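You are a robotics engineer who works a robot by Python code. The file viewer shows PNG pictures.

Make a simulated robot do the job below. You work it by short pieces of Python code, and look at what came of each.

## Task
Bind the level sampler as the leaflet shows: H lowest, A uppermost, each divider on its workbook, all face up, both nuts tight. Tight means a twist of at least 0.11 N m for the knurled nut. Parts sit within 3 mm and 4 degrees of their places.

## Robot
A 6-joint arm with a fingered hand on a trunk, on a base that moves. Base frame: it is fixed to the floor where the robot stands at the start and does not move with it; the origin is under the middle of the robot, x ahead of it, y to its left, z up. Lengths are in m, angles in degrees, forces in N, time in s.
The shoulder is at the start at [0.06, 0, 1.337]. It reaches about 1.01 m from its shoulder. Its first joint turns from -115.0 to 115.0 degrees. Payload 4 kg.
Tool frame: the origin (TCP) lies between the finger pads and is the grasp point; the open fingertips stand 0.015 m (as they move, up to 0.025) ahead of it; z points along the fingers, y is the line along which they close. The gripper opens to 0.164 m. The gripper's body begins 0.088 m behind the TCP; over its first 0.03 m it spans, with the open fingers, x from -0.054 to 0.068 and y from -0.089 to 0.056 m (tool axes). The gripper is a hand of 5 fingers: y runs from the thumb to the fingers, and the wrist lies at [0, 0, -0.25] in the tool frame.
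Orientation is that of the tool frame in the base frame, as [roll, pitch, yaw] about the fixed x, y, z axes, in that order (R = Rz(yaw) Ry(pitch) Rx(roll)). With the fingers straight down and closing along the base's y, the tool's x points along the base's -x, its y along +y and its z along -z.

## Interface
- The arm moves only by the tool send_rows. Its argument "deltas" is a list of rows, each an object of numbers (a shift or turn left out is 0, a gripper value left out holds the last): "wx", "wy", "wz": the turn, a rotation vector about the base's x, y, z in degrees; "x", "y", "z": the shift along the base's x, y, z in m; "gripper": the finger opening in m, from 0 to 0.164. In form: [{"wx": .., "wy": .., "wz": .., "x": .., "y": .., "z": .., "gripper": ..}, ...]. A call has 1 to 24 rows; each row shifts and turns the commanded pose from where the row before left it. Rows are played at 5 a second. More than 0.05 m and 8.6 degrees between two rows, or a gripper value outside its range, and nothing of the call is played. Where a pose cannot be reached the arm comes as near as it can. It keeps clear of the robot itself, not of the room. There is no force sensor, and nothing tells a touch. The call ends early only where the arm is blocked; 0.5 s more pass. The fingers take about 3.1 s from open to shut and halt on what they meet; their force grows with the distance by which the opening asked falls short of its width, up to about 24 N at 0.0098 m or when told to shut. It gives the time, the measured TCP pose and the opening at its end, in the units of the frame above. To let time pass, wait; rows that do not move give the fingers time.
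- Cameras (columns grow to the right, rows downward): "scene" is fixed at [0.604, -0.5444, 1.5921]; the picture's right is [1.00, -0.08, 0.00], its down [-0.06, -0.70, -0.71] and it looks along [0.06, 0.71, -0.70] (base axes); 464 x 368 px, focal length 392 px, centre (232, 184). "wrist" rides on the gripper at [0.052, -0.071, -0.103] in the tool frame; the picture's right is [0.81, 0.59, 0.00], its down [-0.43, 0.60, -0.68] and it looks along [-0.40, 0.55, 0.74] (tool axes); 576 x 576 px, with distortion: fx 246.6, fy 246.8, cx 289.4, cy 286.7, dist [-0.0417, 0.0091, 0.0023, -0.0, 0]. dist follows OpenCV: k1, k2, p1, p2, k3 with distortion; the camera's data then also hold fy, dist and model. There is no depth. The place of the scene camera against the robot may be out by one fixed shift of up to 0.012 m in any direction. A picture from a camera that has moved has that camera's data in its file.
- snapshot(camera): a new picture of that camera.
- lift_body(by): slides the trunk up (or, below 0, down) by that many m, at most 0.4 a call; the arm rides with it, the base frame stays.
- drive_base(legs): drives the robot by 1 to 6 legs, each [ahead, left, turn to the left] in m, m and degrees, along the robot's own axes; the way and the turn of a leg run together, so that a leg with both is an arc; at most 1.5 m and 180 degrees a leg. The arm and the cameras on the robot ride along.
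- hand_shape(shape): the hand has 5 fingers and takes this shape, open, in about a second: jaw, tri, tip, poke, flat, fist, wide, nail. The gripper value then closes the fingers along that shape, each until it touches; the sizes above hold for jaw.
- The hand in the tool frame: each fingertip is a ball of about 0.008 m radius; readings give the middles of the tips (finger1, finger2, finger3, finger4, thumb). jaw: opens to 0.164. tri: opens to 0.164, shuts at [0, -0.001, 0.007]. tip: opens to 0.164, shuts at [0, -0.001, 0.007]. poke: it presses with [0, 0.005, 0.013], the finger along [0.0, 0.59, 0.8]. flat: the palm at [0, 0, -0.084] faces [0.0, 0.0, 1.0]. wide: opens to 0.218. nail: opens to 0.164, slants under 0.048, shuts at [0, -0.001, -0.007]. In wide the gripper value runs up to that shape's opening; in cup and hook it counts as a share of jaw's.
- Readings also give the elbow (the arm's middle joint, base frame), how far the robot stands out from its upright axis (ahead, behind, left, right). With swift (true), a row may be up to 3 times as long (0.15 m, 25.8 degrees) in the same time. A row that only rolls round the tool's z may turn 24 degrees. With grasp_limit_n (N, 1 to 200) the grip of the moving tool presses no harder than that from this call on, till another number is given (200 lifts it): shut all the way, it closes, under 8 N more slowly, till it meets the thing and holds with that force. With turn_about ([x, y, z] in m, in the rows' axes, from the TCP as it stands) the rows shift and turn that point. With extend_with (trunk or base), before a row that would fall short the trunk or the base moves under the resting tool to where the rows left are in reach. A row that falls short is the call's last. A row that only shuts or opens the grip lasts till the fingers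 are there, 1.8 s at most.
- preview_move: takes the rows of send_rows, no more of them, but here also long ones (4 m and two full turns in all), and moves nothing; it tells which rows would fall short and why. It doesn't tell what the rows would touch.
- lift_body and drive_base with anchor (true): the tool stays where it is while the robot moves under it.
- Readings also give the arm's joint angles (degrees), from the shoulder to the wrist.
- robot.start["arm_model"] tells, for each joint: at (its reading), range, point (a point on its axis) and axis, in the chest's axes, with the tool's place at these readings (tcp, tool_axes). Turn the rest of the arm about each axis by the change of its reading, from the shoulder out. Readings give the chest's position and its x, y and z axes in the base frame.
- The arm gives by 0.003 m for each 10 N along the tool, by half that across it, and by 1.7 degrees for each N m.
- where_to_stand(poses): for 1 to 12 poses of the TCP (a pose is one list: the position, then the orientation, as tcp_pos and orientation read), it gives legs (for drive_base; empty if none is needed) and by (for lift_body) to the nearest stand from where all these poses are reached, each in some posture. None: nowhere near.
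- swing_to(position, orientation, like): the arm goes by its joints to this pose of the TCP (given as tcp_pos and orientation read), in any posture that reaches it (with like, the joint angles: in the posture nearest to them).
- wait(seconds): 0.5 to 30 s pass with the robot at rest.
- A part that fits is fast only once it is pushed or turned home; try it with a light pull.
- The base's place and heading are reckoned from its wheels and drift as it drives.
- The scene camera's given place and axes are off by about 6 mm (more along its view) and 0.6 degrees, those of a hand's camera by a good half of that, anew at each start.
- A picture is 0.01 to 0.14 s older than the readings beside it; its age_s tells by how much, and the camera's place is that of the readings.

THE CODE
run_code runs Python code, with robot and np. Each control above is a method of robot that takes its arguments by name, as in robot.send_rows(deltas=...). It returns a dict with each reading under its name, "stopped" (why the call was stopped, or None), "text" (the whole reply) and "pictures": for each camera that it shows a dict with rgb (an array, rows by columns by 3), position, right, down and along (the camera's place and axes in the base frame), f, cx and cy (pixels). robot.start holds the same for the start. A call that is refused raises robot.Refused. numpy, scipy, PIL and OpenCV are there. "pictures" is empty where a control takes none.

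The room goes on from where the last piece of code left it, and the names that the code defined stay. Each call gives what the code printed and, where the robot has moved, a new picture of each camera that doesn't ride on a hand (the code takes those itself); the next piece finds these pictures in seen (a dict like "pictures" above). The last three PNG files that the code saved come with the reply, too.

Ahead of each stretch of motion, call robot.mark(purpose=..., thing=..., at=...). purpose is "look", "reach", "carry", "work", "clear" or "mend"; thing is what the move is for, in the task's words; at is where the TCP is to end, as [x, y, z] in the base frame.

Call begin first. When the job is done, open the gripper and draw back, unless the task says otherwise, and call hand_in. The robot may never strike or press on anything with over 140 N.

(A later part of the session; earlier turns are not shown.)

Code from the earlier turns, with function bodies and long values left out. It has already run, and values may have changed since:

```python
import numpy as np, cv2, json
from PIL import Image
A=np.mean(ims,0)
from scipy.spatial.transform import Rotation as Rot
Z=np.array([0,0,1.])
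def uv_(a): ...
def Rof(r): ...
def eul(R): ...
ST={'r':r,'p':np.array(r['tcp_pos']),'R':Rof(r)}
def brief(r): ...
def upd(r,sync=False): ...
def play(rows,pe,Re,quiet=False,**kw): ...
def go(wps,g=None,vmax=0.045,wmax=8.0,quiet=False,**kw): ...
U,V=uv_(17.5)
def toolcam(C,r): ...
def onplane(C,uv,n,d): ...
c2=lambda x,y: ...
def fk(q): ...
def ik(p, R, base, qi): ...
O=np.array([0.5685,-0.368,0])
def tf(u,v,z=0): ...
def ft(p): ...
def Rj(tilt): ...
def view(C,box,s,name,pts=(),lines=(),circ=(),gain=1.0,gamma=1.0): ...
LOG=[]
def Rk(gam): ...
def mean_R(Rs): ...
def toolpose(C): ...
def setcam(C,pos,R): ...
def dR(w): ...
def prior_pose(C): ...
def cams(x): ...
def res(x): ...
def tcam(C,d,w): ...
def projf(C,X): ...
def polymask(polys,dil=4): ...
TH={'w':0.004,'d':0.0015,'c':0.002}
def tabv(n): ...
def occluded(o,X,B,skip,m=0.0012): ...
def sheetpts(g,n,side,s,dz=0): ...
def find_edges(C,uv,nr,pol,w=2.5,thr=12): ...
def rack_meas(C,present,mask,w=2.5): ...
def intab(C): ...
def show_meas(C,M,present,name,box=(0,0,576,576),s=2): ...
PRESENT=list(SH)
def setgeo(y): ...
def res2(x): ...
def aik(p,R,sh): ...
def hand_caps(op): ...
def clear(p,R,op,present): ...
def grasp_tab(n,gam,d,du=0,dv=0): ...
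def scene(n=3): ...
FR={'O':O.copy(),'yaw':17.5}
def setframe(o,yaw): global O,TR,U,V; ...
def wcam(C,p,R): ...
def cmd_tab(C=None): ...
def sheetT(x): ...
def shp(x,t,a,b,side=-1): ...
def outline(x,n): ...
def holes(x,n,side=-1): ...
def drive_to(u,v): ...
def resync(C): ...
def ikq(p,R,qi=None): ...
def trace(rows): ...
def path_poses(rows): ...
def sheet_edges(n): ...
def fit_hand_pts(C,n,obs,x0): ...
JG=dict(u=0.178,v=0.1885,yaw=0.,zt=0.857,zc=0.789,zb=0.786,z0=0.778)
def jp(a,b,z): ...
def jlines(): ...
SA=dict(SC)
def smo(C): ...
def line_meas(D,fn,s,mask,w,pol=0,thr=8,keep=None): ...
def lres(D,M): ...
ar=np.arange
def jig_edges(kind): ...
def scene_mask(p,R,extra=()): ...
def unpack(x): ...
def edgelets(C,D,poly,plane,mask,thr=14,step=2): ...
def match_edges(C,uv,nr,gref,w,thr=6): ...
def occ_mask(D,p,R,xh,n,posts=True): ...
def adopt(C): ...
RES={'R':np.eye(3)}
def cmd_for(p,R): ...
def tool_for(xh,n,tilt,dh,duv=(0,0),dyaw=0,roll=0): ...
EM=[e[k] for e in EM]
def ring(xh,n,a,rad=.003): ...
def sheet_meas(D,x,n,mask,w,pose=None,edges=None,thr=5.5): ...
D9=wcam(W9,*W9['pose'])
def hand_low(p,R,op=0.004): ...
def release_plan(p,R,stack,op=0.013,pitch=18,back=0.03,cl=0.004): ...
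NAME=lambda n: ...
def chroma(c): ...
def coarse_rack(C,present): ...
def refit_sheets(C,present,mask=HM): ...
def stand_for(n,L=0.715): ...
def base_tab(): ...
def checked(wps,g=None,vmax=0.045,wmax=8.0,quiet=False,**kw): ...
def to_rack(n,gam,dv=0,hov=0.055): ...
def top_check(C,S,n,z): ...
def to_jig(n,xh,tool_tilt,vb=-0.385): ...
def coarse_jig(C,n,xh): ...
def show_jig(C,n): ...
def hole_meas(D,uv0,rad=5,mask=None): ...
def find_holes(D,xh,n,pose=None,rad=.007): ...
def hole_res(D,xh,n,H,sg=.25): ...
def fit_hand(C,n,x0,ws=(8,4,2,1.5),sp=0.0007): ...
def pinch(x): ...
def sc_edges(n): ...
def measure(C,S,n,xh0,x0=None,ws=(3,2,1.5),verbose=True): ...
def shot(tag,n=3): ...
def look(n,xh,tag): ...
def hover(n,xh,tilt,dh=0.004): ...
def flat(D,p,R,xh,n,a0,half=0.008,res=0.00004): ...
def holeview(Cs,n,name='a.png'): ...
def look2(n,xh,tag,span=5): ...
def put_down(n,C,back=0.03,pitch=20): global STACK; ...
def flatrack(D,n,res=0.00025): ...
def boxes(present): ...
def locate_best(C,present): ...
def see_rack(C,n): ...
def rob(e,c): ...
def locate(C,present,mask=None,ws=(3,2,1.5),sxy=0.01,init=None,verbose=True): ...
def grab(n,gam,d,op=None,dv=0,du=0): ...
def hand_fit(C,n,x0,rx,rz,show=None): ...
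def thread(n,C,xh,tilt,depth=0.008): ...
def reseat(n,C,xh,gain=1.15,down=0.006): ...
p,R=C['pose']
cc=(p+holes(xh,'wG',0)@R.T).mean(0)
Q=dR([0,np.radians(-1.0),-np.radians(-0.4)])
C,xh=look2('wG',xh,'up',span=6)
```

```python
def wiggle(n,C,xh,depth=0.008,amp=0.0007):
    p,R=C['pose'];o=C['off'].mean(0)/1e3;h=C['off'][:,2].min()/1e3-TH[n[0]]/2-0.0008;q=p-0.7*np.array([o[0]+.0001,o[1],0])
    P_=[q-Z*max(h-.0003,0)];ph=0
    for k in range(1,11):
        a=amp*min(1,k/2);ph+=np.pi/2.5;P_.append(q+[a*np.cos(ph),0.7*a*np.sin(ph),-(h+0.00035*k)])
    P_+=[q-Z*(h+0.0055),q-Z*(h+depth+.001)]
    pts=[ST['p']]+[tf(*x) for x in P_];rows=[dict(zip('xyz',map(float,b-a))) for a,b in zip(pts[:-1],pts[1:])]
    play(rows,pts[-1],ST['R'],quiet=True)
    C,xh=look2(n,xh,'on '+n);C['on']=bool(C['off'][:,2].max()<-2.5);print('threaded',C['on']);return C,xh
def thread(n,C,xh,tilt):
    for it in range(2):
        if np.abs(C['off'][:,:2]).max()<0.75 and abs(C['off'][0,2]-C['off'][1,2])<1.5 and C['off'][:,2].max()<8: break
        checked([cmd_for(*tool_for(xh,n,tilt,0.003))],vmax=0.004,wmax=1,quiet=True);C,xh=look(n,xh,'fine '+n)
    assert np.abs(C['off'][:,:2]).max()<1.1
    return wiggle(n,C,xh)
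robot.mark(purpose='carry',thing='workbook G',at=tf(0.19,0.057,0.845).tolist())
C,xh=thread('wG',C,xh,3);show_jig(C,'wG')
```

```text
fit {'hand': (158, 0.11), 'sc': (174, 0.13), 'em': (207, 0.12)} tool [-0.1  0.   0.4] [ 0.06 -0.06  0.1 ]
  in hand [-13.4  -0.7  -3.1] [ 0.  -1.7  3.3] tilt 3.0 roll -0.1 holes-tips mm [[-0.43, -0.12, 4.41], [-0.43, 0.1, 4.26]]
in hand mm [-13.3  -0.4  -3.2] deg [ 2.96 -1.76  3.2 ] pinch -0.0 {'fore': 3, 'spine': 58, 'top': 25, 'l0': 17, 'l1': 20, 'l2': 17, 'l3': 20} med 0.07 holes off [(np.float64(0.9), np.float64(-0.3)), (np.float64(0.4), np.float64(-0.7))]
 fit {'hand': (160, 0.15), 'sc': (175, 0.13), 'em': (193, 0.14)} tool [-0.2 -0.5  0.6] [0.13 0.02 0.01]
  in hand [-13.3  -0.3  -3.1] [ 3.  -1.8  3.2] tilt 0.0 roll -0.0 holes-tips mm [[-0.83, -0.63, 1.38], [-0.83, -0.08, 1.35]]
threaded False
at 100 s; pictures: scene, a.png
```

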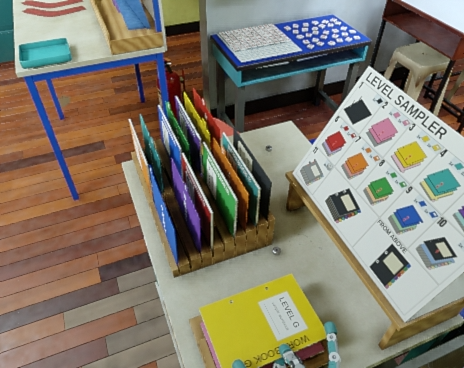

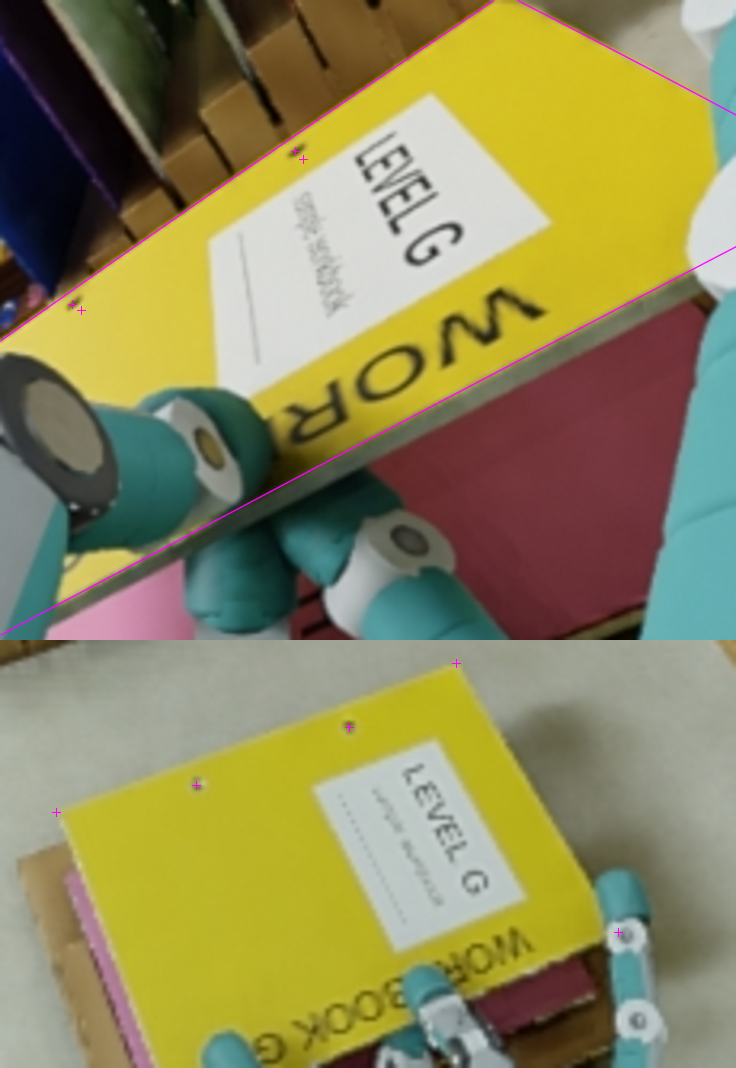

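```python
checked([(ST['p']+U*0.0017+V*0.0005,None,0.4),(ST['p']+U*0.0017+V*0.0007-Z*0.003,None)],vmax=0.002,quiet=True)
C,xh=look2('wG',xh,'slide');show_jig(C,'wG');holeview([C],'wG','b.png')
```

```text
in hand mm [-13.2   0.1  -3.4] deg [ 3.79 -2.3   1.47] pinch -0.3 {'fore': 4, 'spine': 55, 'top': 27, 'l0': 17, 'l1': 20, 'l2': 17, 'l3': 20} med 0.08 holes off [(np.float64(0.8), np.float64(-0.0)), (np.float64(0.2), np.float64(-0.6))]
 fit {'hand': (160, 0.15), 'sc': (176, 0.11), 'em': (194, 0.17)} tool [-0.1  0.3  0.6] [ 0.14 -0.04  0.  ]
  in hand [-13.2   0.2  -3.3] [ 3.8 -2.3  1.4] tilt -0.8 roll 1.8 holes-tips mm [[-0.49, -0.27, -0.91], [-0.54, 1.09, 1.59]]
at 102 s; pictures: scene, a.png, b.png
```

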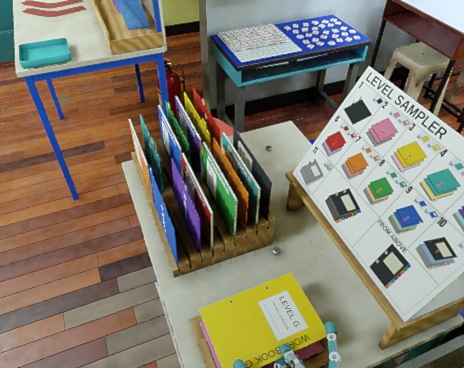

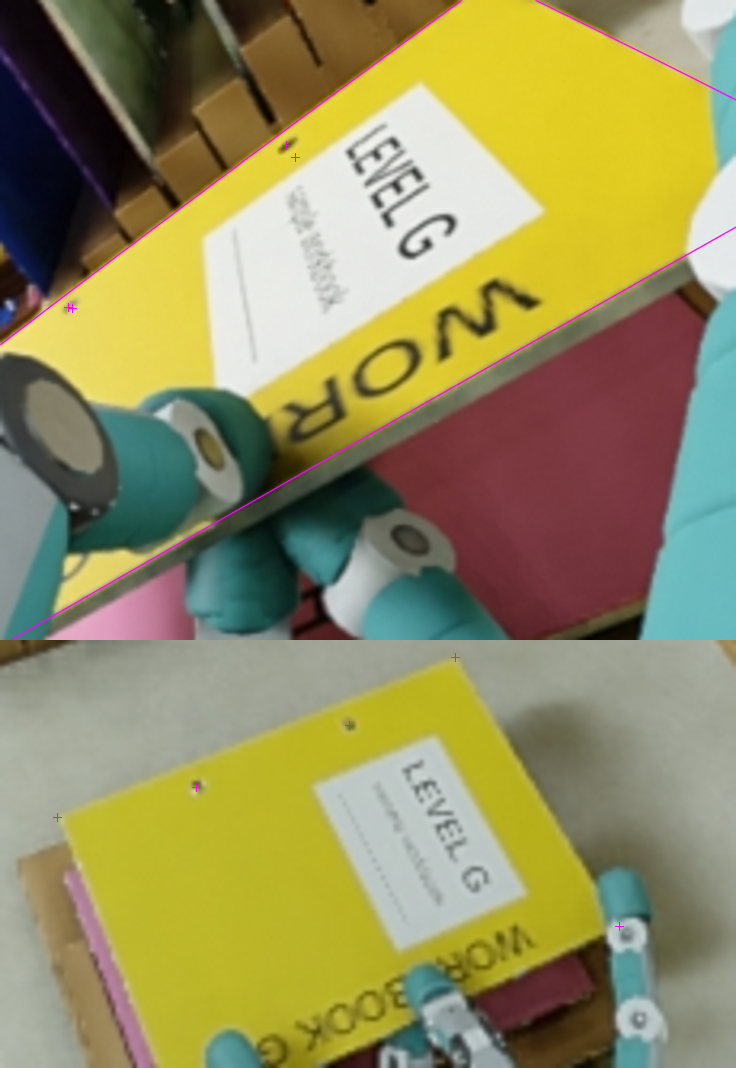

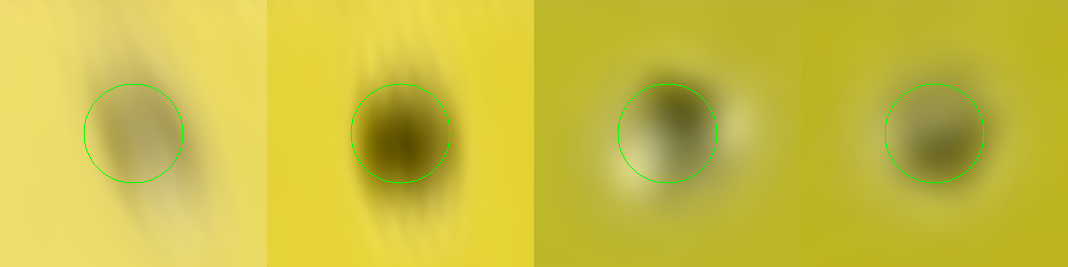

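```python
p,R=C['pose'];cc=(p+holes(xh,'wG',0)@R.T)[0];Q=dR([0,0,np.radians(-1.0)]);p2=cc+Q@(p-cc)+[0.0002,0.0002,0]
checked([cmd_for(p2,Q@R)+(0.4,),cmd_for(p2-Z*0.004,Q@R)],vmax=0.003,wmax=1,quiet=True)
C,xh=look2('wG',xh,'turn');show_jig(C,'wG')
```

```text
in hand mm [-13.2  -0.9  -3.5] deg [-1.85 -2.32  0.82] pinch -0.1 {'fore': 2, 'spine': 53, 'top': 27, 'l0': 17, 'l1': 20, 'l2': 16, 'l3': 20} med 0.06 holes off [(np.float64(-0.4), np.float64(2.4)), (np.float64(0.4), np.float64(2.1))]
 fit {'hand': (155, 0.11), 'sc': (173, 0.14), 'em': (234, 0.1)} tool [ 0.6  0.7 -1. ] [0.05 0.04 0.22]
  in hand [-13.2  -0.7  -3.2] [-1.8 -2.3  0.8] tilt 4.9 roll 2.2 holes-tips mm [[0.37, -0.0, -18.9], [0.31, 0.23, -15.77]]
at 104 s; pictures: scene, a.png
```

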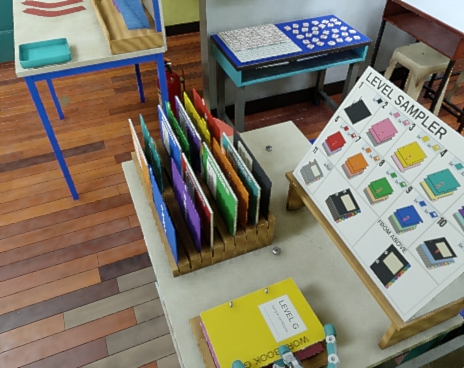

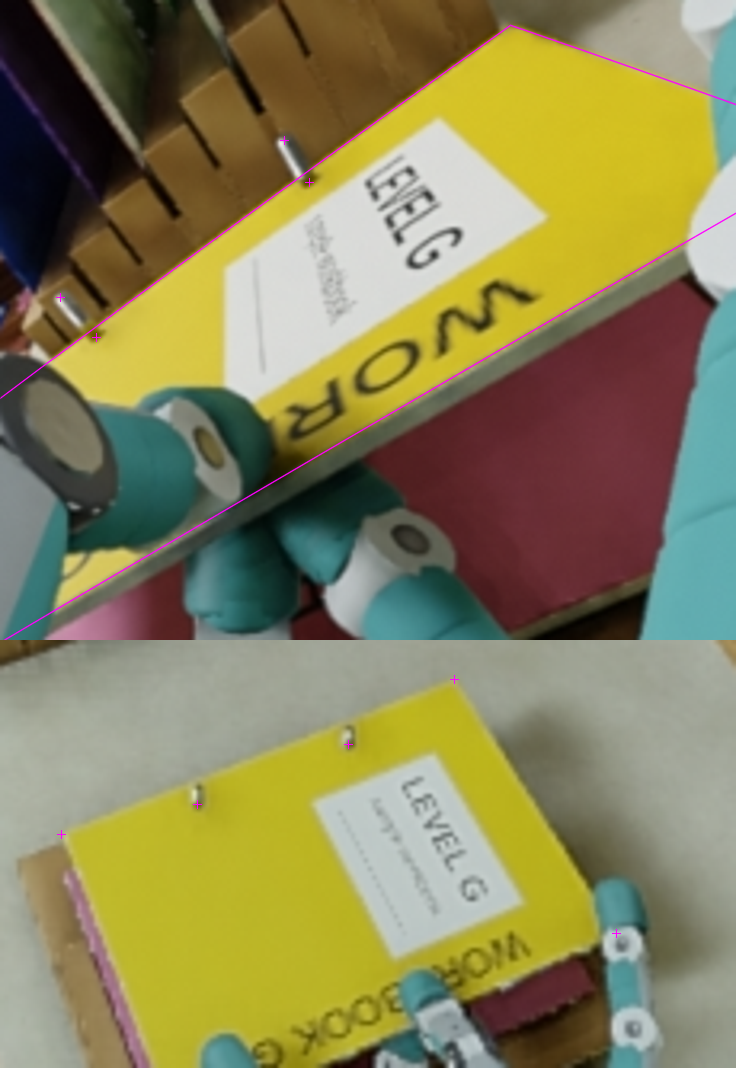

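```python
C=put_down('wG',C)
for gam in(4,8,12):
    for dv in(0,-0.015,-0.025,-0.03):
        c=clear(*grasp_tab('dG',gam,0.008,0,dv),0.009,PRESENT);print(gam,dv,{k:v for k,v in c.items() if v<1.5})
print(stand_for('dG'))
```

```text
top wG corner z [0.805  0.805  0.8053 0.8054] expected 0.8019 holes off mm [[0.8, -0.2], [0.8, -0.4]] med 0.21
4 0 {'th-wE': 0.4, 'f2-dD': -2.3, 'f2-dDt': -8.9, 'f3-dD': -2.3}
4 -0.015 {'th-wE': 0.4, 'f2-dD': -2.3, 'f2-dDt': -8.9, 'f3-dD': -2.3}
4 -0.025 {'th-wE': 0.4, 'f2-dD': -2.3, 'f2-dDt': -3.8, 'f3-dD': -2.3}
4 -0.03 {'th-wE': 0.4, 'f2-dD': -2.3, 'f2-dDt': 0.8, 'f3-dD': -2.3}
8 0 {'th-wE': -0.7, 'f2-dD': -0.5, 'f2-dDt': -6.2, 'f3-dD': -0.5}
8 -0.015 {'th-wE': -0.7, 'f2-dD': -0.5, 'f2-dDt': -6.2, 'f3-dD': -0.5}
8 -0.025 {'th-wE': -0.7, 'f2-dD': -0.5, 'f2-dDt': -2.6, 'f3-dD': -0.5}
8 -0.03 {'th-wE': -0.7, 'f2-dD': -0.5, 'f3-dD': -0.5}
12 0 {'th-wE': -1.9, 'f2-dD': 1.3, 'f2-dDt': -3.6, 'f3-dD': 1.3}
12 -0.015 {'th-wE': -1.9, 'f2-dD': 1.3, 'f2-dDt': -3.6, 'f3-dD': 1.3}
12 -0.025 {'th-wE': -1.9, 'f2-dD': 1.3, 'f2-dDt': -0.7, 'f3-dD': 1.3}
12 -0.03 {'th-wE': -1.9, 'f2-dD': 1.3, 'f3-dD': 1.3}
0.23800000000000046
at 108 s; pictures: scene, a.png
```

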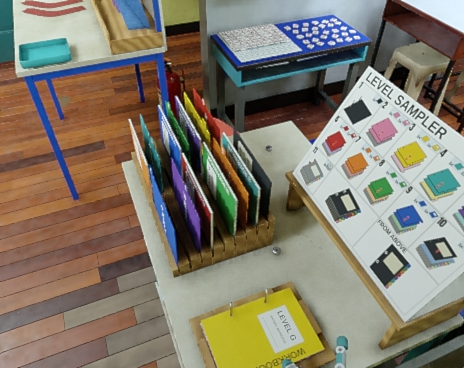

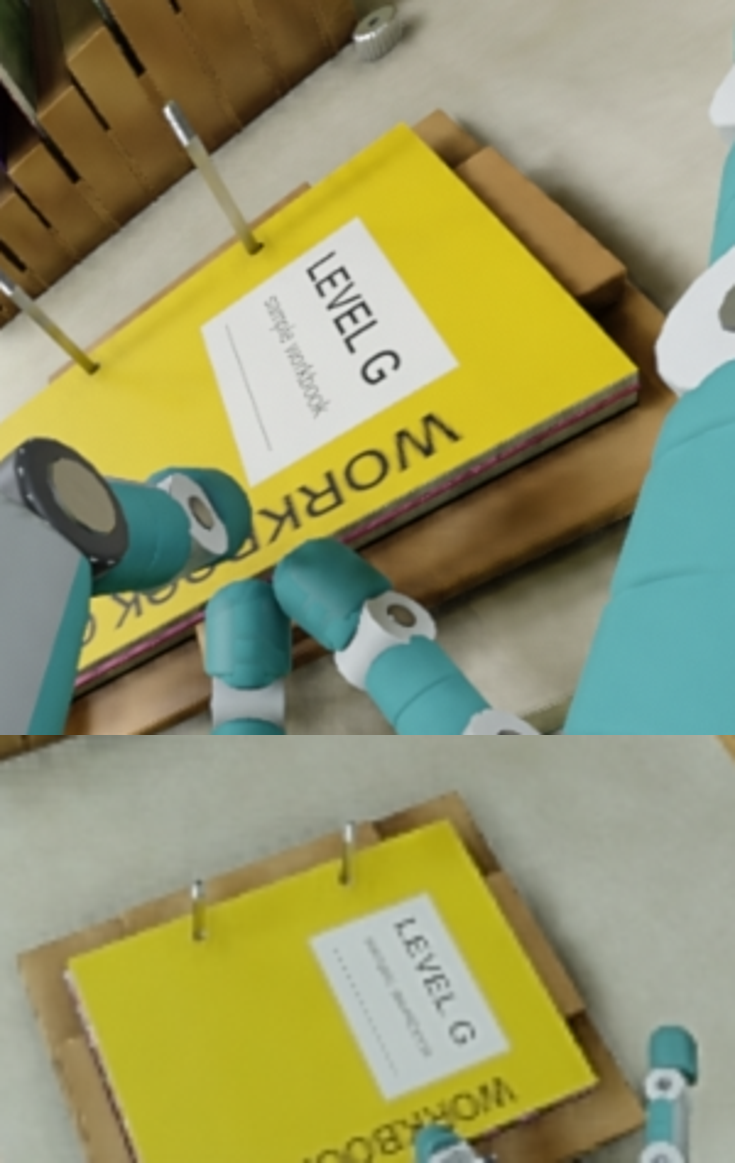

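```python
STACK=0.804;TH['d']=0.002
C=to_rack('dG',7,dv=-0.029);see_rack(C,'dG')
```

```text
leg [-0.191  0.604  0.   ]
t 117.2 stop None tcp [0.5946, 0.3218, 1.041] [173.2, 0.1, 107.5] open 0.0114 q [-56.5, 56.2, 0.0, 70.3, -5.9, 48.3, 43.0] base [0.1422, -0.2484, 0.2] trunk [-0.865, 0.125]
  err mm [-1.   4.4  2.1] base in table [-0.3757  0.2539  0.    ]
scores [145, 144, 143, 142, 141, 139, 129, 80, 80, 80, 80, 80, 63, 50, 42]
locate mm [  6.1 -16.2  -0.8] deg [ 0.19 -0.12 -0.29] n 216 med px 0.16 {'wD': 0.1, 'wB': 0.2, 'cv': -1.3, 'dF': 0.2, 'wA': 0.4, 'dB': -0.1, 'wE': -0.1, 'dG': 1.3, 'dD': -0.1}
lean changes mm {'dG': np.float64(-0.8)}
dG {'u': 0.2336, 'du': 0.0001, 'v': 0.672, 'z': 0.9839} base [-0.3716  0.2407 -0.0008] yaw 17.73
at 117 s; pictures: scene, a.png
```

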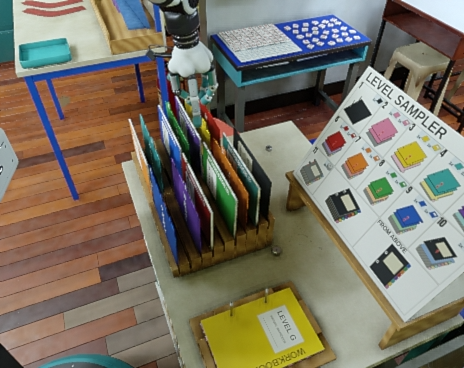

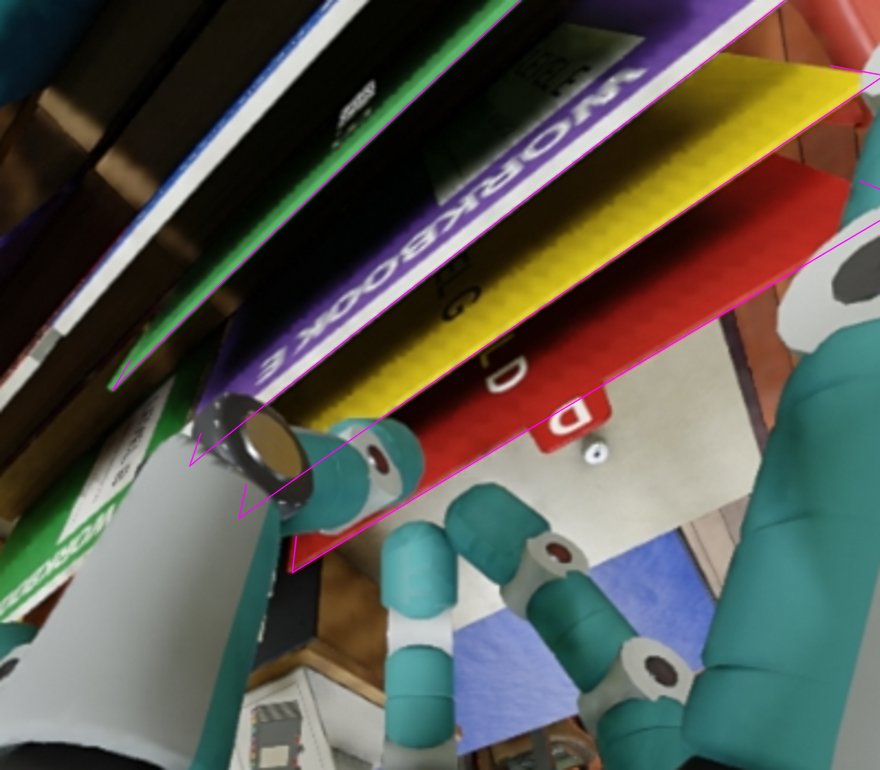

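```python
def drive_to(u,v):
    b=ST['r']['robot x, y, heading'];t=tf(u,v);h=np.radians(b[2]);d=t[:2]-np.array(b[:2])
    dh=(FR['yaw']-17.5-b[2]);dh=dh if abs(dh)>2.5 else 0
    leg=[float(d[0]*np.cos(h)+d[1]*np.sin(h)),float(-d[0]*np.sin(h)+d[1]*np.cos(h)),float(dh)]
    r=robot.drive_base(legs=[leg]);b2=r['robot x, y, heading']
    Rz=dR([0,0,np.radians(b2[2]-b[2])])
    ST['p']=np.r_[b2[:2],0]+Rz@(ST['p']-np.r_[b[:2],0]);ST['R']=Rz@ST['R'];upd(r)
    assert not r['stopped'],r['text']
    setframe(O+0.7*np.r_[np.array(b2[:2])-t[:2],0],FR['yaw']);print('drove',np.round(leg,3),'base',base_tab()[:2],'t',r['time_s'])
    return r
C,xh=grab('dG',7,0.008,op=0.008,dv=-0.029)
assert abs(xh[2]+0.004)<0.005 and abs(xh[4])<0.1
C,xh=to_jig('dG',xh,10,vb=-0.37)
```

```text
clearance {'th-wE': -0.7, 'th-dG': 1.7, 'f2-dG': 1.8, 'f2-dD': 0.1, 'f2-dDt': 1.0, 'f3-dG': 1.8, 'f3-dD': 0.1}
grip 0.0 [[0.0068, 0.0057, 0.0074], [-0.0054, 0.006, 0.0071], [-0.0009, -0.0054, 0.0046]]
in hand mm [26.2  2.  -1.9] deg [ 8.28 -0.87 -0.13] pinch -0.6 {'fore': 32, 'spine': 69, 'top': 13, 'bot': 4} med 0.09 holes off [(np.float64(0.1), np.float64(-1.4)), (np.float64(0.4), np.float64(-1.3))]
drove [ 0.181 -0.583  0.   ] base [-0.3727 -0.371 ] t 126.7
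least room on the way 0.035
t 130.8 stop None tcp [0.7141, -0.3078, 0.8818] [-99.9, -0.4, 17.6] open 0.0 q [-35.4, 88.1, 0.0, 78.2, 105.6, 76.2, 12.8] base [0.3333, -0.832, 0.3] trunk [-0.865, 0.125]
  err mm [-1.2 -0.1 -0.1] deg [ 0.22 -0.35 -0.13]
in hand mm [25.3  2.3 -0.7] deg [ 8.32 -1.02  1.06] pinch 0.1 {'fore': 25, 'spine': 68, 'top': 13, 'bot': 4} med 0.09 holes off [(np.float64(0.2), np.float64(-0.8)), (np.float64(-0.2), np.float64(-0.8))]
coarse jig 2979 0.0015 0.006 0.0
 fit {'hand': (115, 0.1), 'sc': (106, 0.43), 'em': (241, 0.18)} tool [ 1.1  5.2 -1.2] [ 0.03 -0.27 -0.18]
  in hand [24.4  1.6 -1.3] [ 8.1 -0.6  1. ] tilt 1.9 roll -0.8 holes-tips mm [[-1.46, -36.88, 20.98], [-1.47, -36.21, 19.82]]
at 131 s; pictures: scene, b.png, a.png
```

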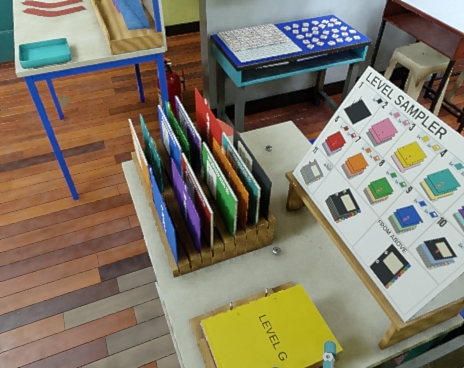

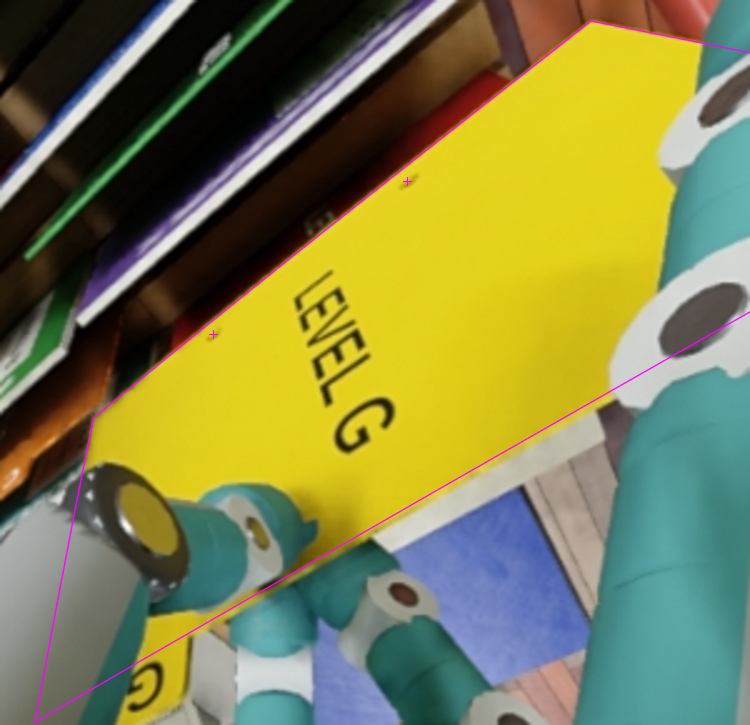

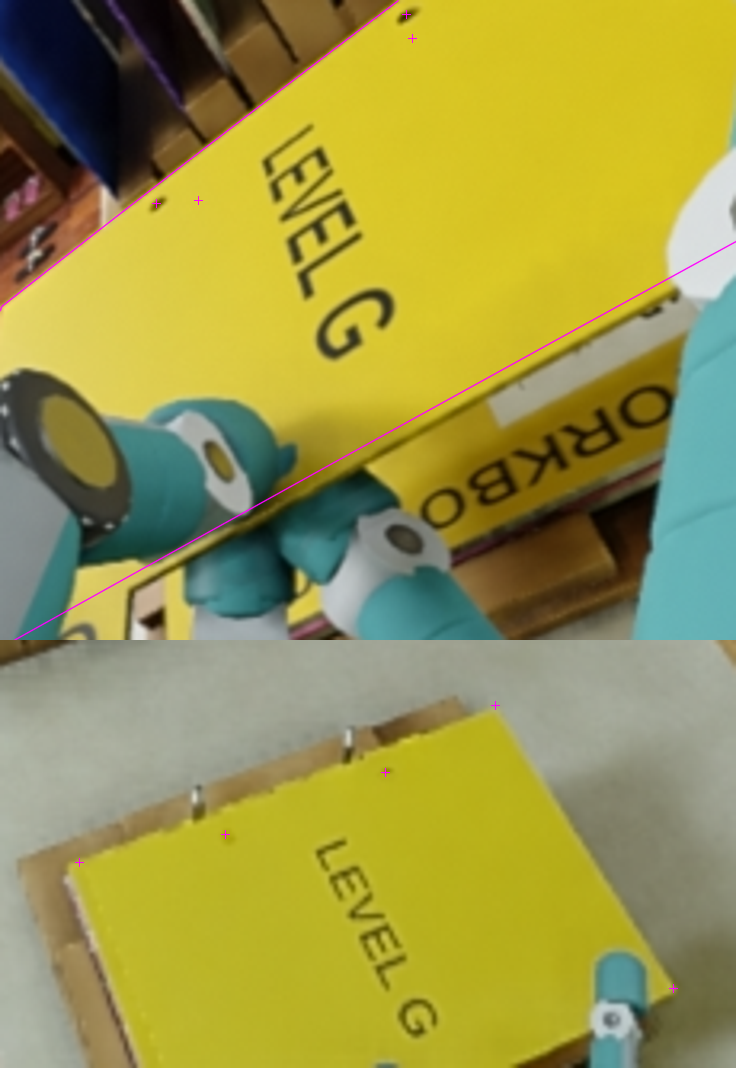

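```python
def sheet_meas(D,x,n,mask,w,pose=None,edges=None,thr=5.5):
    t=TH[n[0]];M=[];p,R=(np.zeros(3),np.eye(3)) if pose is None else pose;level=ST['R'][2,2]>-0.7
    F=lambda a,b,sd:projf(D,p+shp(x,t,a,b,sd)@R.T)
    for nm,a,b,tg,out,sd in (edges or sheet_edges(n)):
        pol=0;ww=w
        if nm=='fore':
            if n[0]=='w': pol=0 if level else 1
            elif level: sd=-1;pol=-1;ww=w+2
        uv=F(a,b,sd);tt=F(a+tg[0],b+tg[1],sd)-uv;tt/=np.linalg.norm(tt,axis=1)[:,None];nr=np.stack([-tt[:,1],tt[:,0]],1)
        nr*=np.sign(((F(a+out[0],b+out[1],sd)-uv)*nr).sum(1))[:,None]
        H,Wd=D['rgb'].shape[:2];ok=(uv.min(1)>4)&(uv[:,0]<Wd-5)&(uv[:,1]<H-5)
        if mask is not None:
            ii=np.clip(np.round(uv).astype(int),0,[Wd-1,H-1]);ok&=~mask[ii[:,1],ii[:,0]]
        if ok.sum()<2: continue
        off,k=find_edges(D,uv[ok],nr[ok],pol,ww,thr)
        if k.sum()>1:M.append((nm,a[ok][k],b[ok][k],sd,(uv[ok]+off[:,None]*nr[ok])[k],nr[ok][k]))
    return M
def remeasure(C,n,xh):
    xh=fit_hand(C,n,xh,ws=(3,2,1.5),sp=.001);measure(C,C['S'],n,xh,np.r_[0,0,0,-Rot.from_matrix(RES['R']).as_rotvec()]);adopt(C);return C['xs']
xh=remeasure(C,'dG',xh)
C,xh=hover('dG',xh,3);show_jig(C,'dG');holeview([C],'dG','b.png')
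```

```text
in hand mm [26.5  3.3 -1.8] deg [ 8.82 -1.42  1.23] pinch -0.7 {'fore': 30, 'spine': 68, 'top': 13, 'bot': 4} med 0.08 holes off [(np.float64(0.2), np.float64(-0.5)), (np.float64(-0.5), np.float64(-0.3))]
 fit {'hand': (118, 0.16), 'sc': (106, 0.45), 'em': (238, 0.17)} tool [-0.4  0.2 -0.3] [-0.01 -0.28 -0.06]
  in hand [25.8  2.9 -1.5] [ 8.6 -1.1  1.2] tilt 1.4 roll -1.0 holes-tips mm [[-1.32, -37.32, 20.76], [-1.33, -36.11, 19.4]]
 fit {'hand': (121, 0.13), 'sc': (112, 0.13), 'em': (263, 0.21)} tool [-1.3 -1.1 -0.3] [-0.01 -0.04  0.09]
  in hand [26.5  3.3 -2.2] [ 8.8 -1.4  1.2] tilt 2.8 roll -0.4 holes-tips mm [[-1.68, -2.16, 4.51], [-1.68, -1.57, 3.99]]
at 132 s; pictures: scene, a.png, b.png
```

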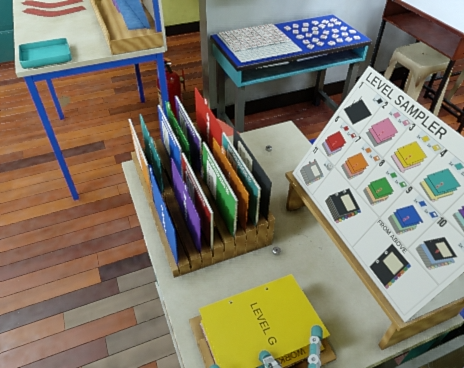

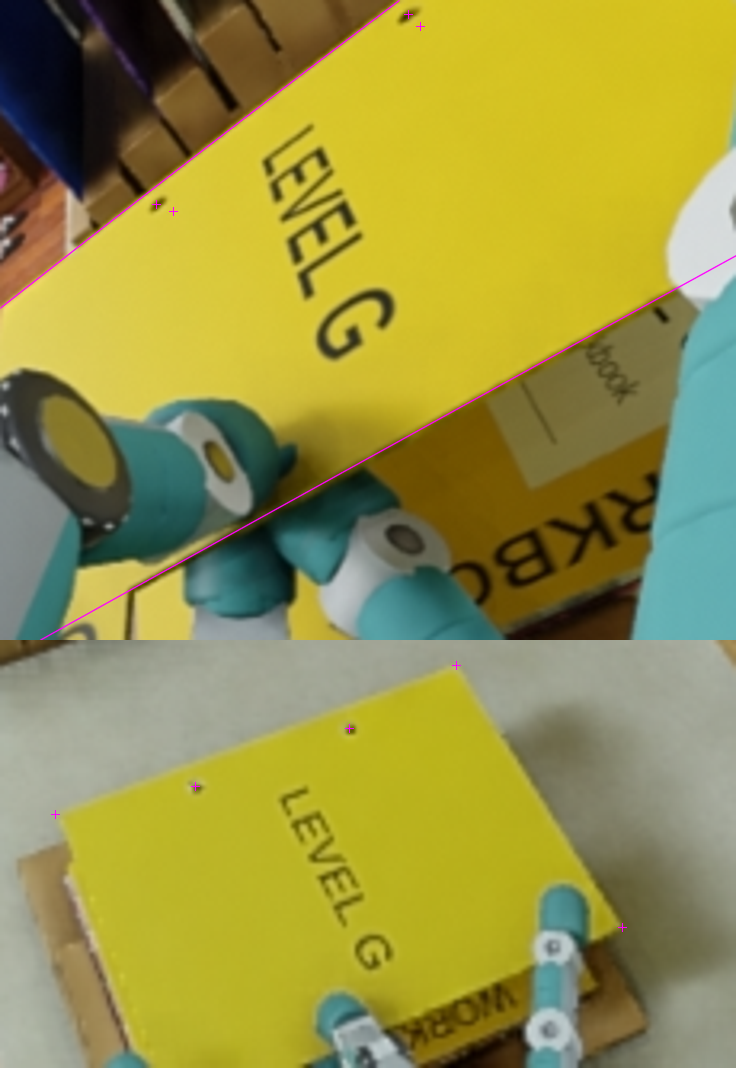

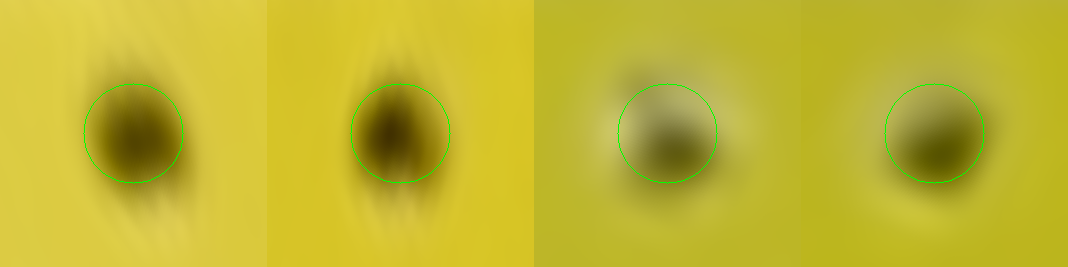

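```python
CEN=np.array([-0.05,0.0]);BIAS=np.array([0.15,0.3])
def thread(n,C,xh,tilt,tries=4):
    t=TH[n[0]]*500
    for it in range(3):
        if np.abs(C['off'][:,:2]-CEN).max()<(0.45 if it<2 else 0.7) and abs(C['off'][0,2]-C['off'][1,2])<1.2 and C['off'][:,2].max()<t+3.5: break
        checked([cmd_for(*tool_for(xh,n,tilt,0.0018+t/2000-0.0002*it,duv=(CEN+BIAS*(it==0))/1e3))],vmax=0.003,wmax=1,quiet=True);C,xh=look(n,xh,'fine '+n)
    p,R=C['pose'];o=C['off'].mean(0);q=p+np.r_[CEN+BIAS-o[:2],0]/1e3;h=(o[2]-t)/1e3
    checked([cmd_for(q-Z*max(h-.0008,.0003),R)+(0.5,),cmd_for(q-Z*(h+0.005),R)],vmax=0.003,quiet=True)
    C,xh=look2(n,xh,'on '+n,span=3)
    for it in range(tries):
        C['on']=bool((C['off'][:,2]-t).max()<-2.8)
        if C['on']: break
        p,R=C['pose'];o=(C['off'][:,:2]-CEN)/1e3;m=o.mean(0);yaw=(o[1,1]-o[0,1])/0.08;c=(p+holes(xh,n,0)@R.T).mean(0)
        Q=dR([0,0,-yaw*1.1]);p2=c+Q@(p-c)-np.array([1.4*m[0],m[1],0]);print('  caught: shift',np.round(-m*1e3,2),'turn',round(-np.degrees(yaw),2))
        checked([cmd_for(p2,Q@R)+(0.4,),cmd_for(p2-Z*0.0025,Q@R)],vmax=0.003,wmax=1,quiet=True);C,xh=look2(n,xh,'reseat '+n,span=4)
    C['on']=bool((C['off'][:,2]-t).max()<-2.8);print('threaded',C['on']);return C,xh
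_fh=fit_hand
import io,contextlib
def look2(n,xh,tag,span=5):
    C=shot(tag);C['S']=scene();r1=np.degrees(xh[3]);r3=np.degrees(xh[5])
    with contextlib.redirect_stdout(io.StringIO()): xh=hand_fit(C,n,xh,rx=np.arange(r1-span,r1+span+.1,1.),rz=np.arange(r3-3,r3+3.1,1.5))
    measure(C,C['S'],n,xh,np.r_[0,0,0,-Rot.from_matrix(RES['R']).as_rotvec()]);adopt(C);return C,C['xs']
C,xh=thread('dG',C,xh,3,tries=2);show_jig(C,'dG')
```

```text
fit {'hand': (120, 0.13), 'sc': (113, 0.14), 'em': (261, 0.2)} tool [0.4 0.7 1.2] [-0.16 -0.06 -0.11]
  in hand [26.3  3.2 -2.5] [ 8.8 -1.4  1.2] tilt 3.2 roll 0.0 holes-tips mm [[0.65, 0.78, 3.78], [0.65, 0.58, 3.82]]
 fit {'hand': (119, 0.13), 'sc': (113, 0.16), 'em': (263, 0.22)} tool [ 0.1  0.8 -0.9] [ 0.07 -0.13 -0.1 ]
  in hand [26.3  3.2 -2.4] [ 8.8 -1.4  1.2] tilt 2.8 roll 0.1 holes-tips mm [[0.24, 0.93, 2.21], [0.23, 0.78, 2.32]]
 fit {'hand': (119, 0.14), 'sc': (113, 0.13), 'em': (273, 0.22)} tool [ 0.3 -0.1 -0.4] [ 0.25 -0.25 -0.15]
  in hand [26.4  3.2 -2.3] [ 8.8 -1.5  1.2] tilt 2.8 roll 0.1 holes-tips mm [[0.5, 0.08, 2.29], [0.5, -0.03, 2.45]]
 fit {'hand': (116, 0.11), 'sc': (112, 0.13), 'em': (273, 0.26)} tool [ 0.1 -0.2  0.2] [ 0.28 -0.08  0.02]
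  in hand [27.   3.9 -1.8] [10.1 -1.4  1.4] tilt 1.5 roll -0.2 holes-tips mm [[0.94, 0.62, -1.27], [0.94, 0.46, -1.61]]
  caught: shift [-0.99 -0.54] turn 0.12
 fit {'hand': (116, 0.11), 'sc': (115, 0.11), 'em': (269, 0.2)} tool [-0.4  0.1  1.1] [ 0.24 -0.11 -0.09]
  in hand [26.5  3.4 -2.4] [ 9.6 -1.2  0.6] tilt 2.0 roll 0.6 holes-tips mm [[-0.7, -0.29, -4.02], [-0.71, -0.65, -3.12]]
threaded True
at 136 s; pictures: scene, a.png
```

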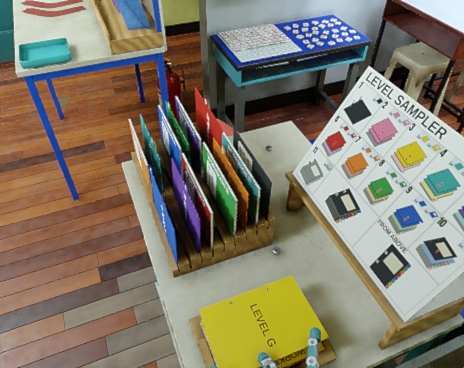

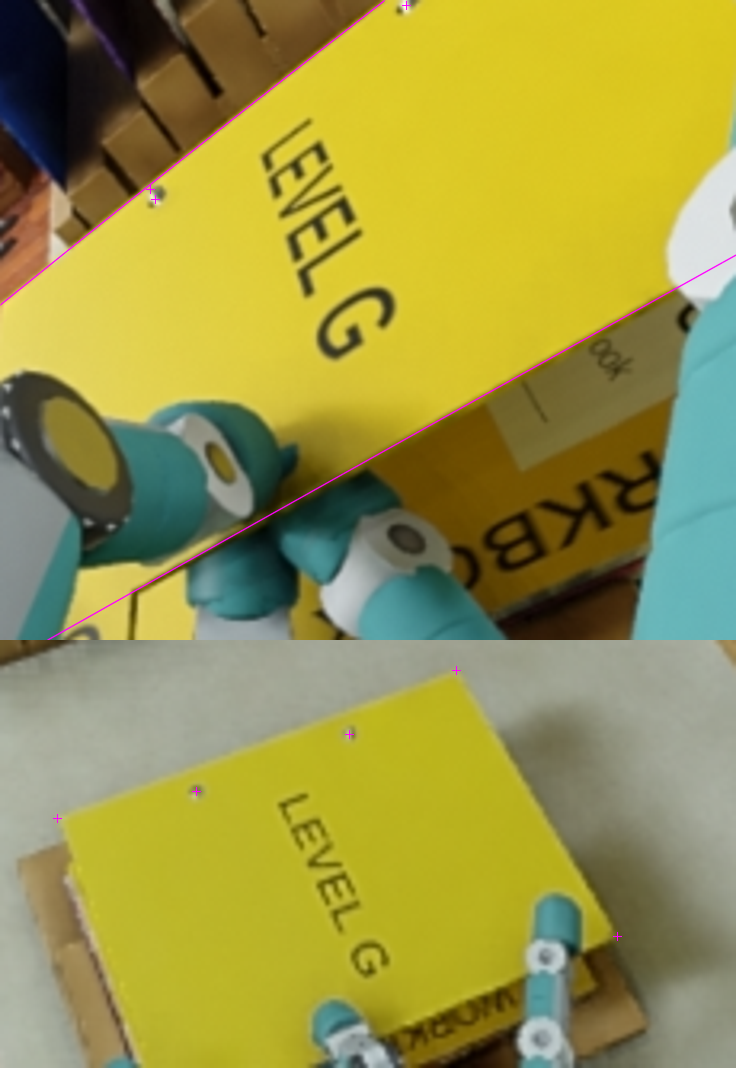

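```python
def put_down(n,C,back=0.03,pitch=20):
    global STACK
    p,R=C['pose'];xh=C['xs'];o=C['off'].mean(0)[:2]-CEN;p=p-0.5*np.r_[o,0]/1e3
    a,b,c=release_plan(p,R,STACK,pitch=max(pitch,-np.degrees(np.arcsin(R[2,2]))+4),back=back)
    if p[2]-a[0][2]>0.002:
        checked([cmd_for(*a)],vmax=0.007,quiet=True);C,xh=look2(n,xh,'slid '+n,span=8)
        assert C['off'][:,2].max()<-5 and np.abs(C['off'][:,:2]).max()<1.6,'not on the posts'
        a,b,c=release_plan(*C['pose'],STACK,pitch=max(pitch,-np.degrees(np.arcsin(R[2,2]))+4),back=back)
    robot.mark(purpose='clear',thing=NAME(n),at=cmd_for(*c)[0].tolist())
    upd(robot.send_rows(deltas=[{'gripper':0.012}]))
    checked([cmd_for(*w) for w in b]+[cmd_for(*c)],vmax=0.009,wmax=5,quiet=True)
    C=shot('laid '+n);C['S']=scene();STACK+=TH[n[0]];C['z']=top_check(C,C['S'],n,STACK)
    a=view(C,(190,30,490,330),2.45,None);b=view(C['S'],(185,268,357,368),4.28,None);wd=min(a.shape[1],b.shape[1]);Image.fromarray(np.vstack([a[:,:wd],b[:,:wd]])).save('c.png')
    return C
C=put_down('dG',C)
for gam in(4,8,12): print(gam,{k:v for k,v in clear(*grasp_tab('wF',gam,0.008,0,0),0.012,PRESENT).items() if v<1.5},{k:v for k,v in clear(*grasp_tab('wF',gam,0.008,0,0.006),0.012,PRESENT).items() if v<1.5})
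assert abs(C['z']-STACK)<0.004
C=to_rack('wF',10);see_rack(C,'wF')
```

```text
fit {'hand': (101, 0.24), 'sc': (118, 0.23), 'em': (207, 0.26)} tool [-1.6 -0.3 -0.1] [ 0.55 -0.82 -0.29]
  in hand [27.6  2.9 -3.4] [10.8 -1.9  1.7] tilt 0.5 roll 0.2 holes-tips mm [[-1.7, -1.53, -25.85], [-1.7, -1.47, -25.59]]
Traceback (most recent call last):
  File "code71", line 16, in <module>
    C=put_down('dG',C)
  File "code71", line 8, in put_down
    assert C['off'][:,2].max()<-5 and np.abs(C['off'][:,:2]).max()<1.6,'not on the posts'
           ^^^^^^^^^^^^^^^^^^^^^^^^^^^^^^^^^^^^^^^^^^^^^^^^^^^^^^^^^^^
AssertionError: not on the posts
at 138 s; pictures: scene
```

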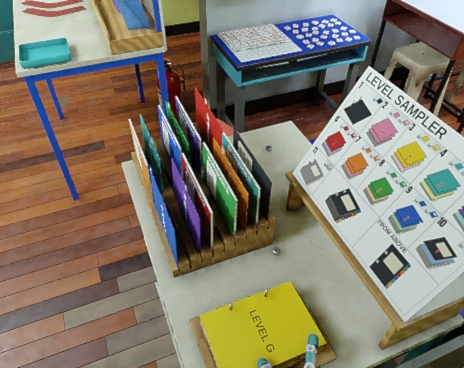

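```python
C=LOG[-1];show_jig(C,'dG')
def jig_shift(S):
    a=cv2.cvtColor(A.astype(np.float32),cv2.COLOR_RGB2GRAY);b=cv2.cvtColor(S['rgb'].astype(np.float32),cv2.COLOR_RGB2GRAY)
    smo(S);E=[(lambda s:jp(s,.012+JG['mb'],JG['zb']),np.r_[ar(-.12,-.065,.003),ar(.066,.12,.003)]),(lambda s:jp(.105+JG['ma'],s,JG['zb']),np.r_[ar(-.018,.028,.003),ar(-.15,-.108,.003)]),(lambda s:jp(-.105-JG['ma'],s,JG['zb']),ar(-.018,.028,.003))]
    return [(np.round(np.median(lres(K,[m])),2) if m else None) for K in(SA,S) for m in [line_meas(K,fn,s,None,1.5,thr=5) for fn,s in E]]
print(jig_shift(C['S']))
p,R=C['pose'];D=wcam(C,p,R);im=view(D,(200,0,480,440),2.5,None,lines=[jp(a,0,[JG['zc']+.04,JG['zt']]) for a in(-.04,.04)])
for a in (projf(D,EM[0])-[200,0]+.5)*2.5-.5: cv2.circle(im,(int(a[0]),int(a[1])),1,(0,255,0),-1)
Image.fromarray(im).save('b.png')
```

```text
[np.float64(0.01), np.float64(-0.43), np.float64(0.05), np.float64(0.11), np.float64(0.85), np.float64(0.12)]
at 138 s; pictures: a.png, b.png
```

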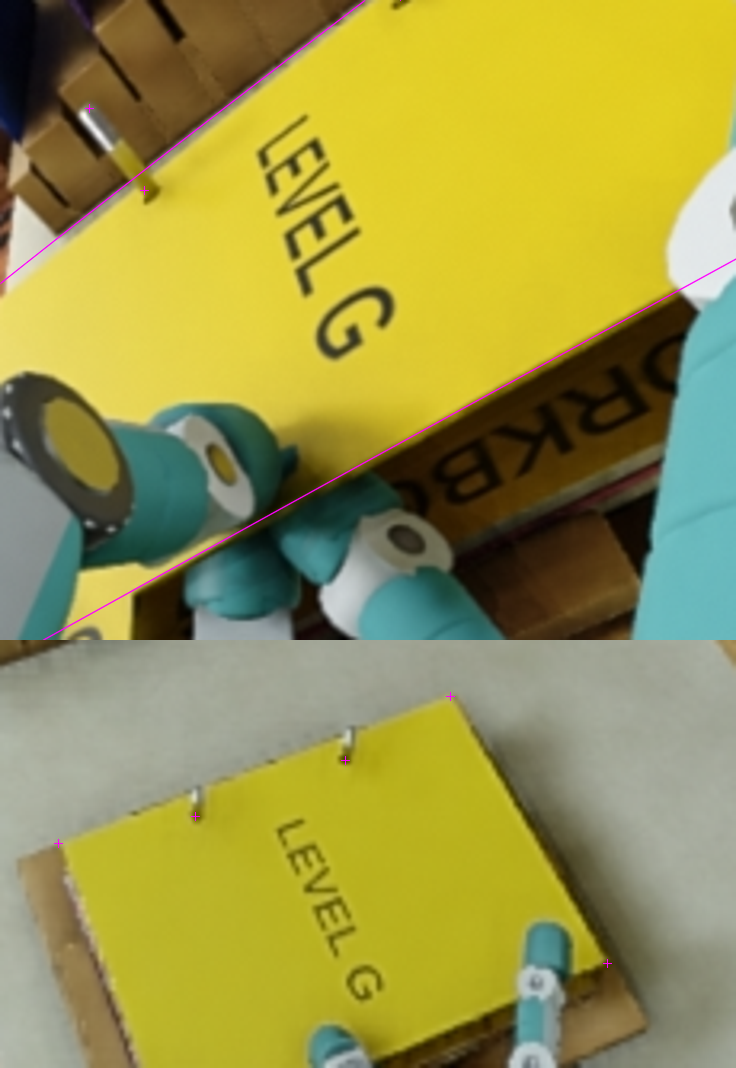

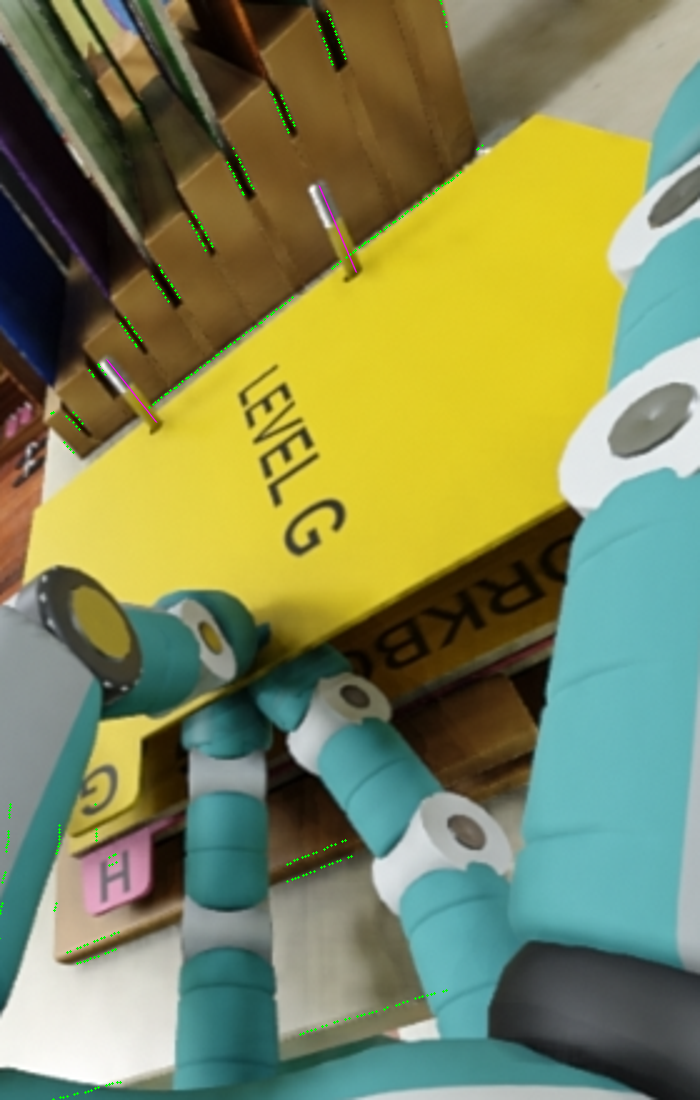

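```python
C_slid=C
o9=D9['position'];X=EM[0];dirv=EM[1]-EM[0];alongu=np.abs(dirv[:,0])>np.abs(dirv[:,1])
cl=np.full(len(X),-1)
cl[np.abs(X[:,1]-.335)<1e-6]=0;cl[np.abs(X[:,1]-.425)<1e-6]=1
b_=np.abs(X[:,2]-0.7896)<.0005;b_&=X[:,1]<.2;t_=(np.abs(X[:,2]-0.782)<1e-6)&(X[:,1]<.2)
print(np.round(X[b_][::4,:2],4).tolist());print(np.round(X[t_][::5,:2],4).tolist())
print([(i,c['tag']) for i,c in enumerate(LOG) if 'xs' in c and 'pose' in c])
```

```text
[[0.0685, 0.0775], [0.0521, 0.0739], [0.0523, 0.0711], [0.0523, 0.0698], [0.1414, 0.0319], [0.1393, 0.0319], [0.1354, 0.032], [0.1475, 0.0276], [0.1437, 0.0277], [0.132, 0.0318], [0.0752, 0.0533], [0.1375, 0.0275], [0.1324, 0.0275], [0.0517, 0.0478], [0.0752, 0.0321], [0.0686, 0.0322], [0.0621, 0.0321], [0.0581, 0.0322], [0.0688, 0.0277], [0.061, 0.0279]]
[[0.0166, 0.1046], [0.0167, 0.0924], [0.0167, 0.0852], [0.0163, 0.0715], [0.0168, 0.0506], [0.0165, 0.0448], [0.1533, -0.004], [0.1515, -0.0039], [0.1454, -0.004], [0.0166, 0.0319], [0.1372, -0.004], [0.1316, -0.0039], [0.122, -0.0041], [0.0167, 0.0219], [0.0163, 0.0115], [0.0663, -0.0031], [0.0589, -0.0032], [0.0489, -0.003], [0.0167, 0.0024], [0.0357, -0.003], [0.0329, -0.0031], [0.0132, -0.0045]]
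[(4, 'w7'), (6, 'w9'), (7, 'w10'), (8, 'w11'), (9, 'w12'), (10, 'w13'), (15, 'pre dH'), (16, 'hover dH'), (17, 'fine dH'), (18, 'on dH'), (19, 'slide'), (20, 'down'), (25, 'pre wG'), (26, 'hover wG'), (27, 'fine wG'), (28, 'on wG'), (29, 'reseat wG'), (30, 'up'), (31, 'fine wG'), (32, 'on wG'), (33, 'slide'), (34, 'turn'), (39, 'pre dG'), (40, 'hover dG'), (41, 'fine dG'), (42, 'fine dG'), (43, 'fine dG'), (44, 'on dG'), (45, 'reseat dG'), (46, 'slid dG')]
at 138 s; pictures: none, as the robot has not moved
```

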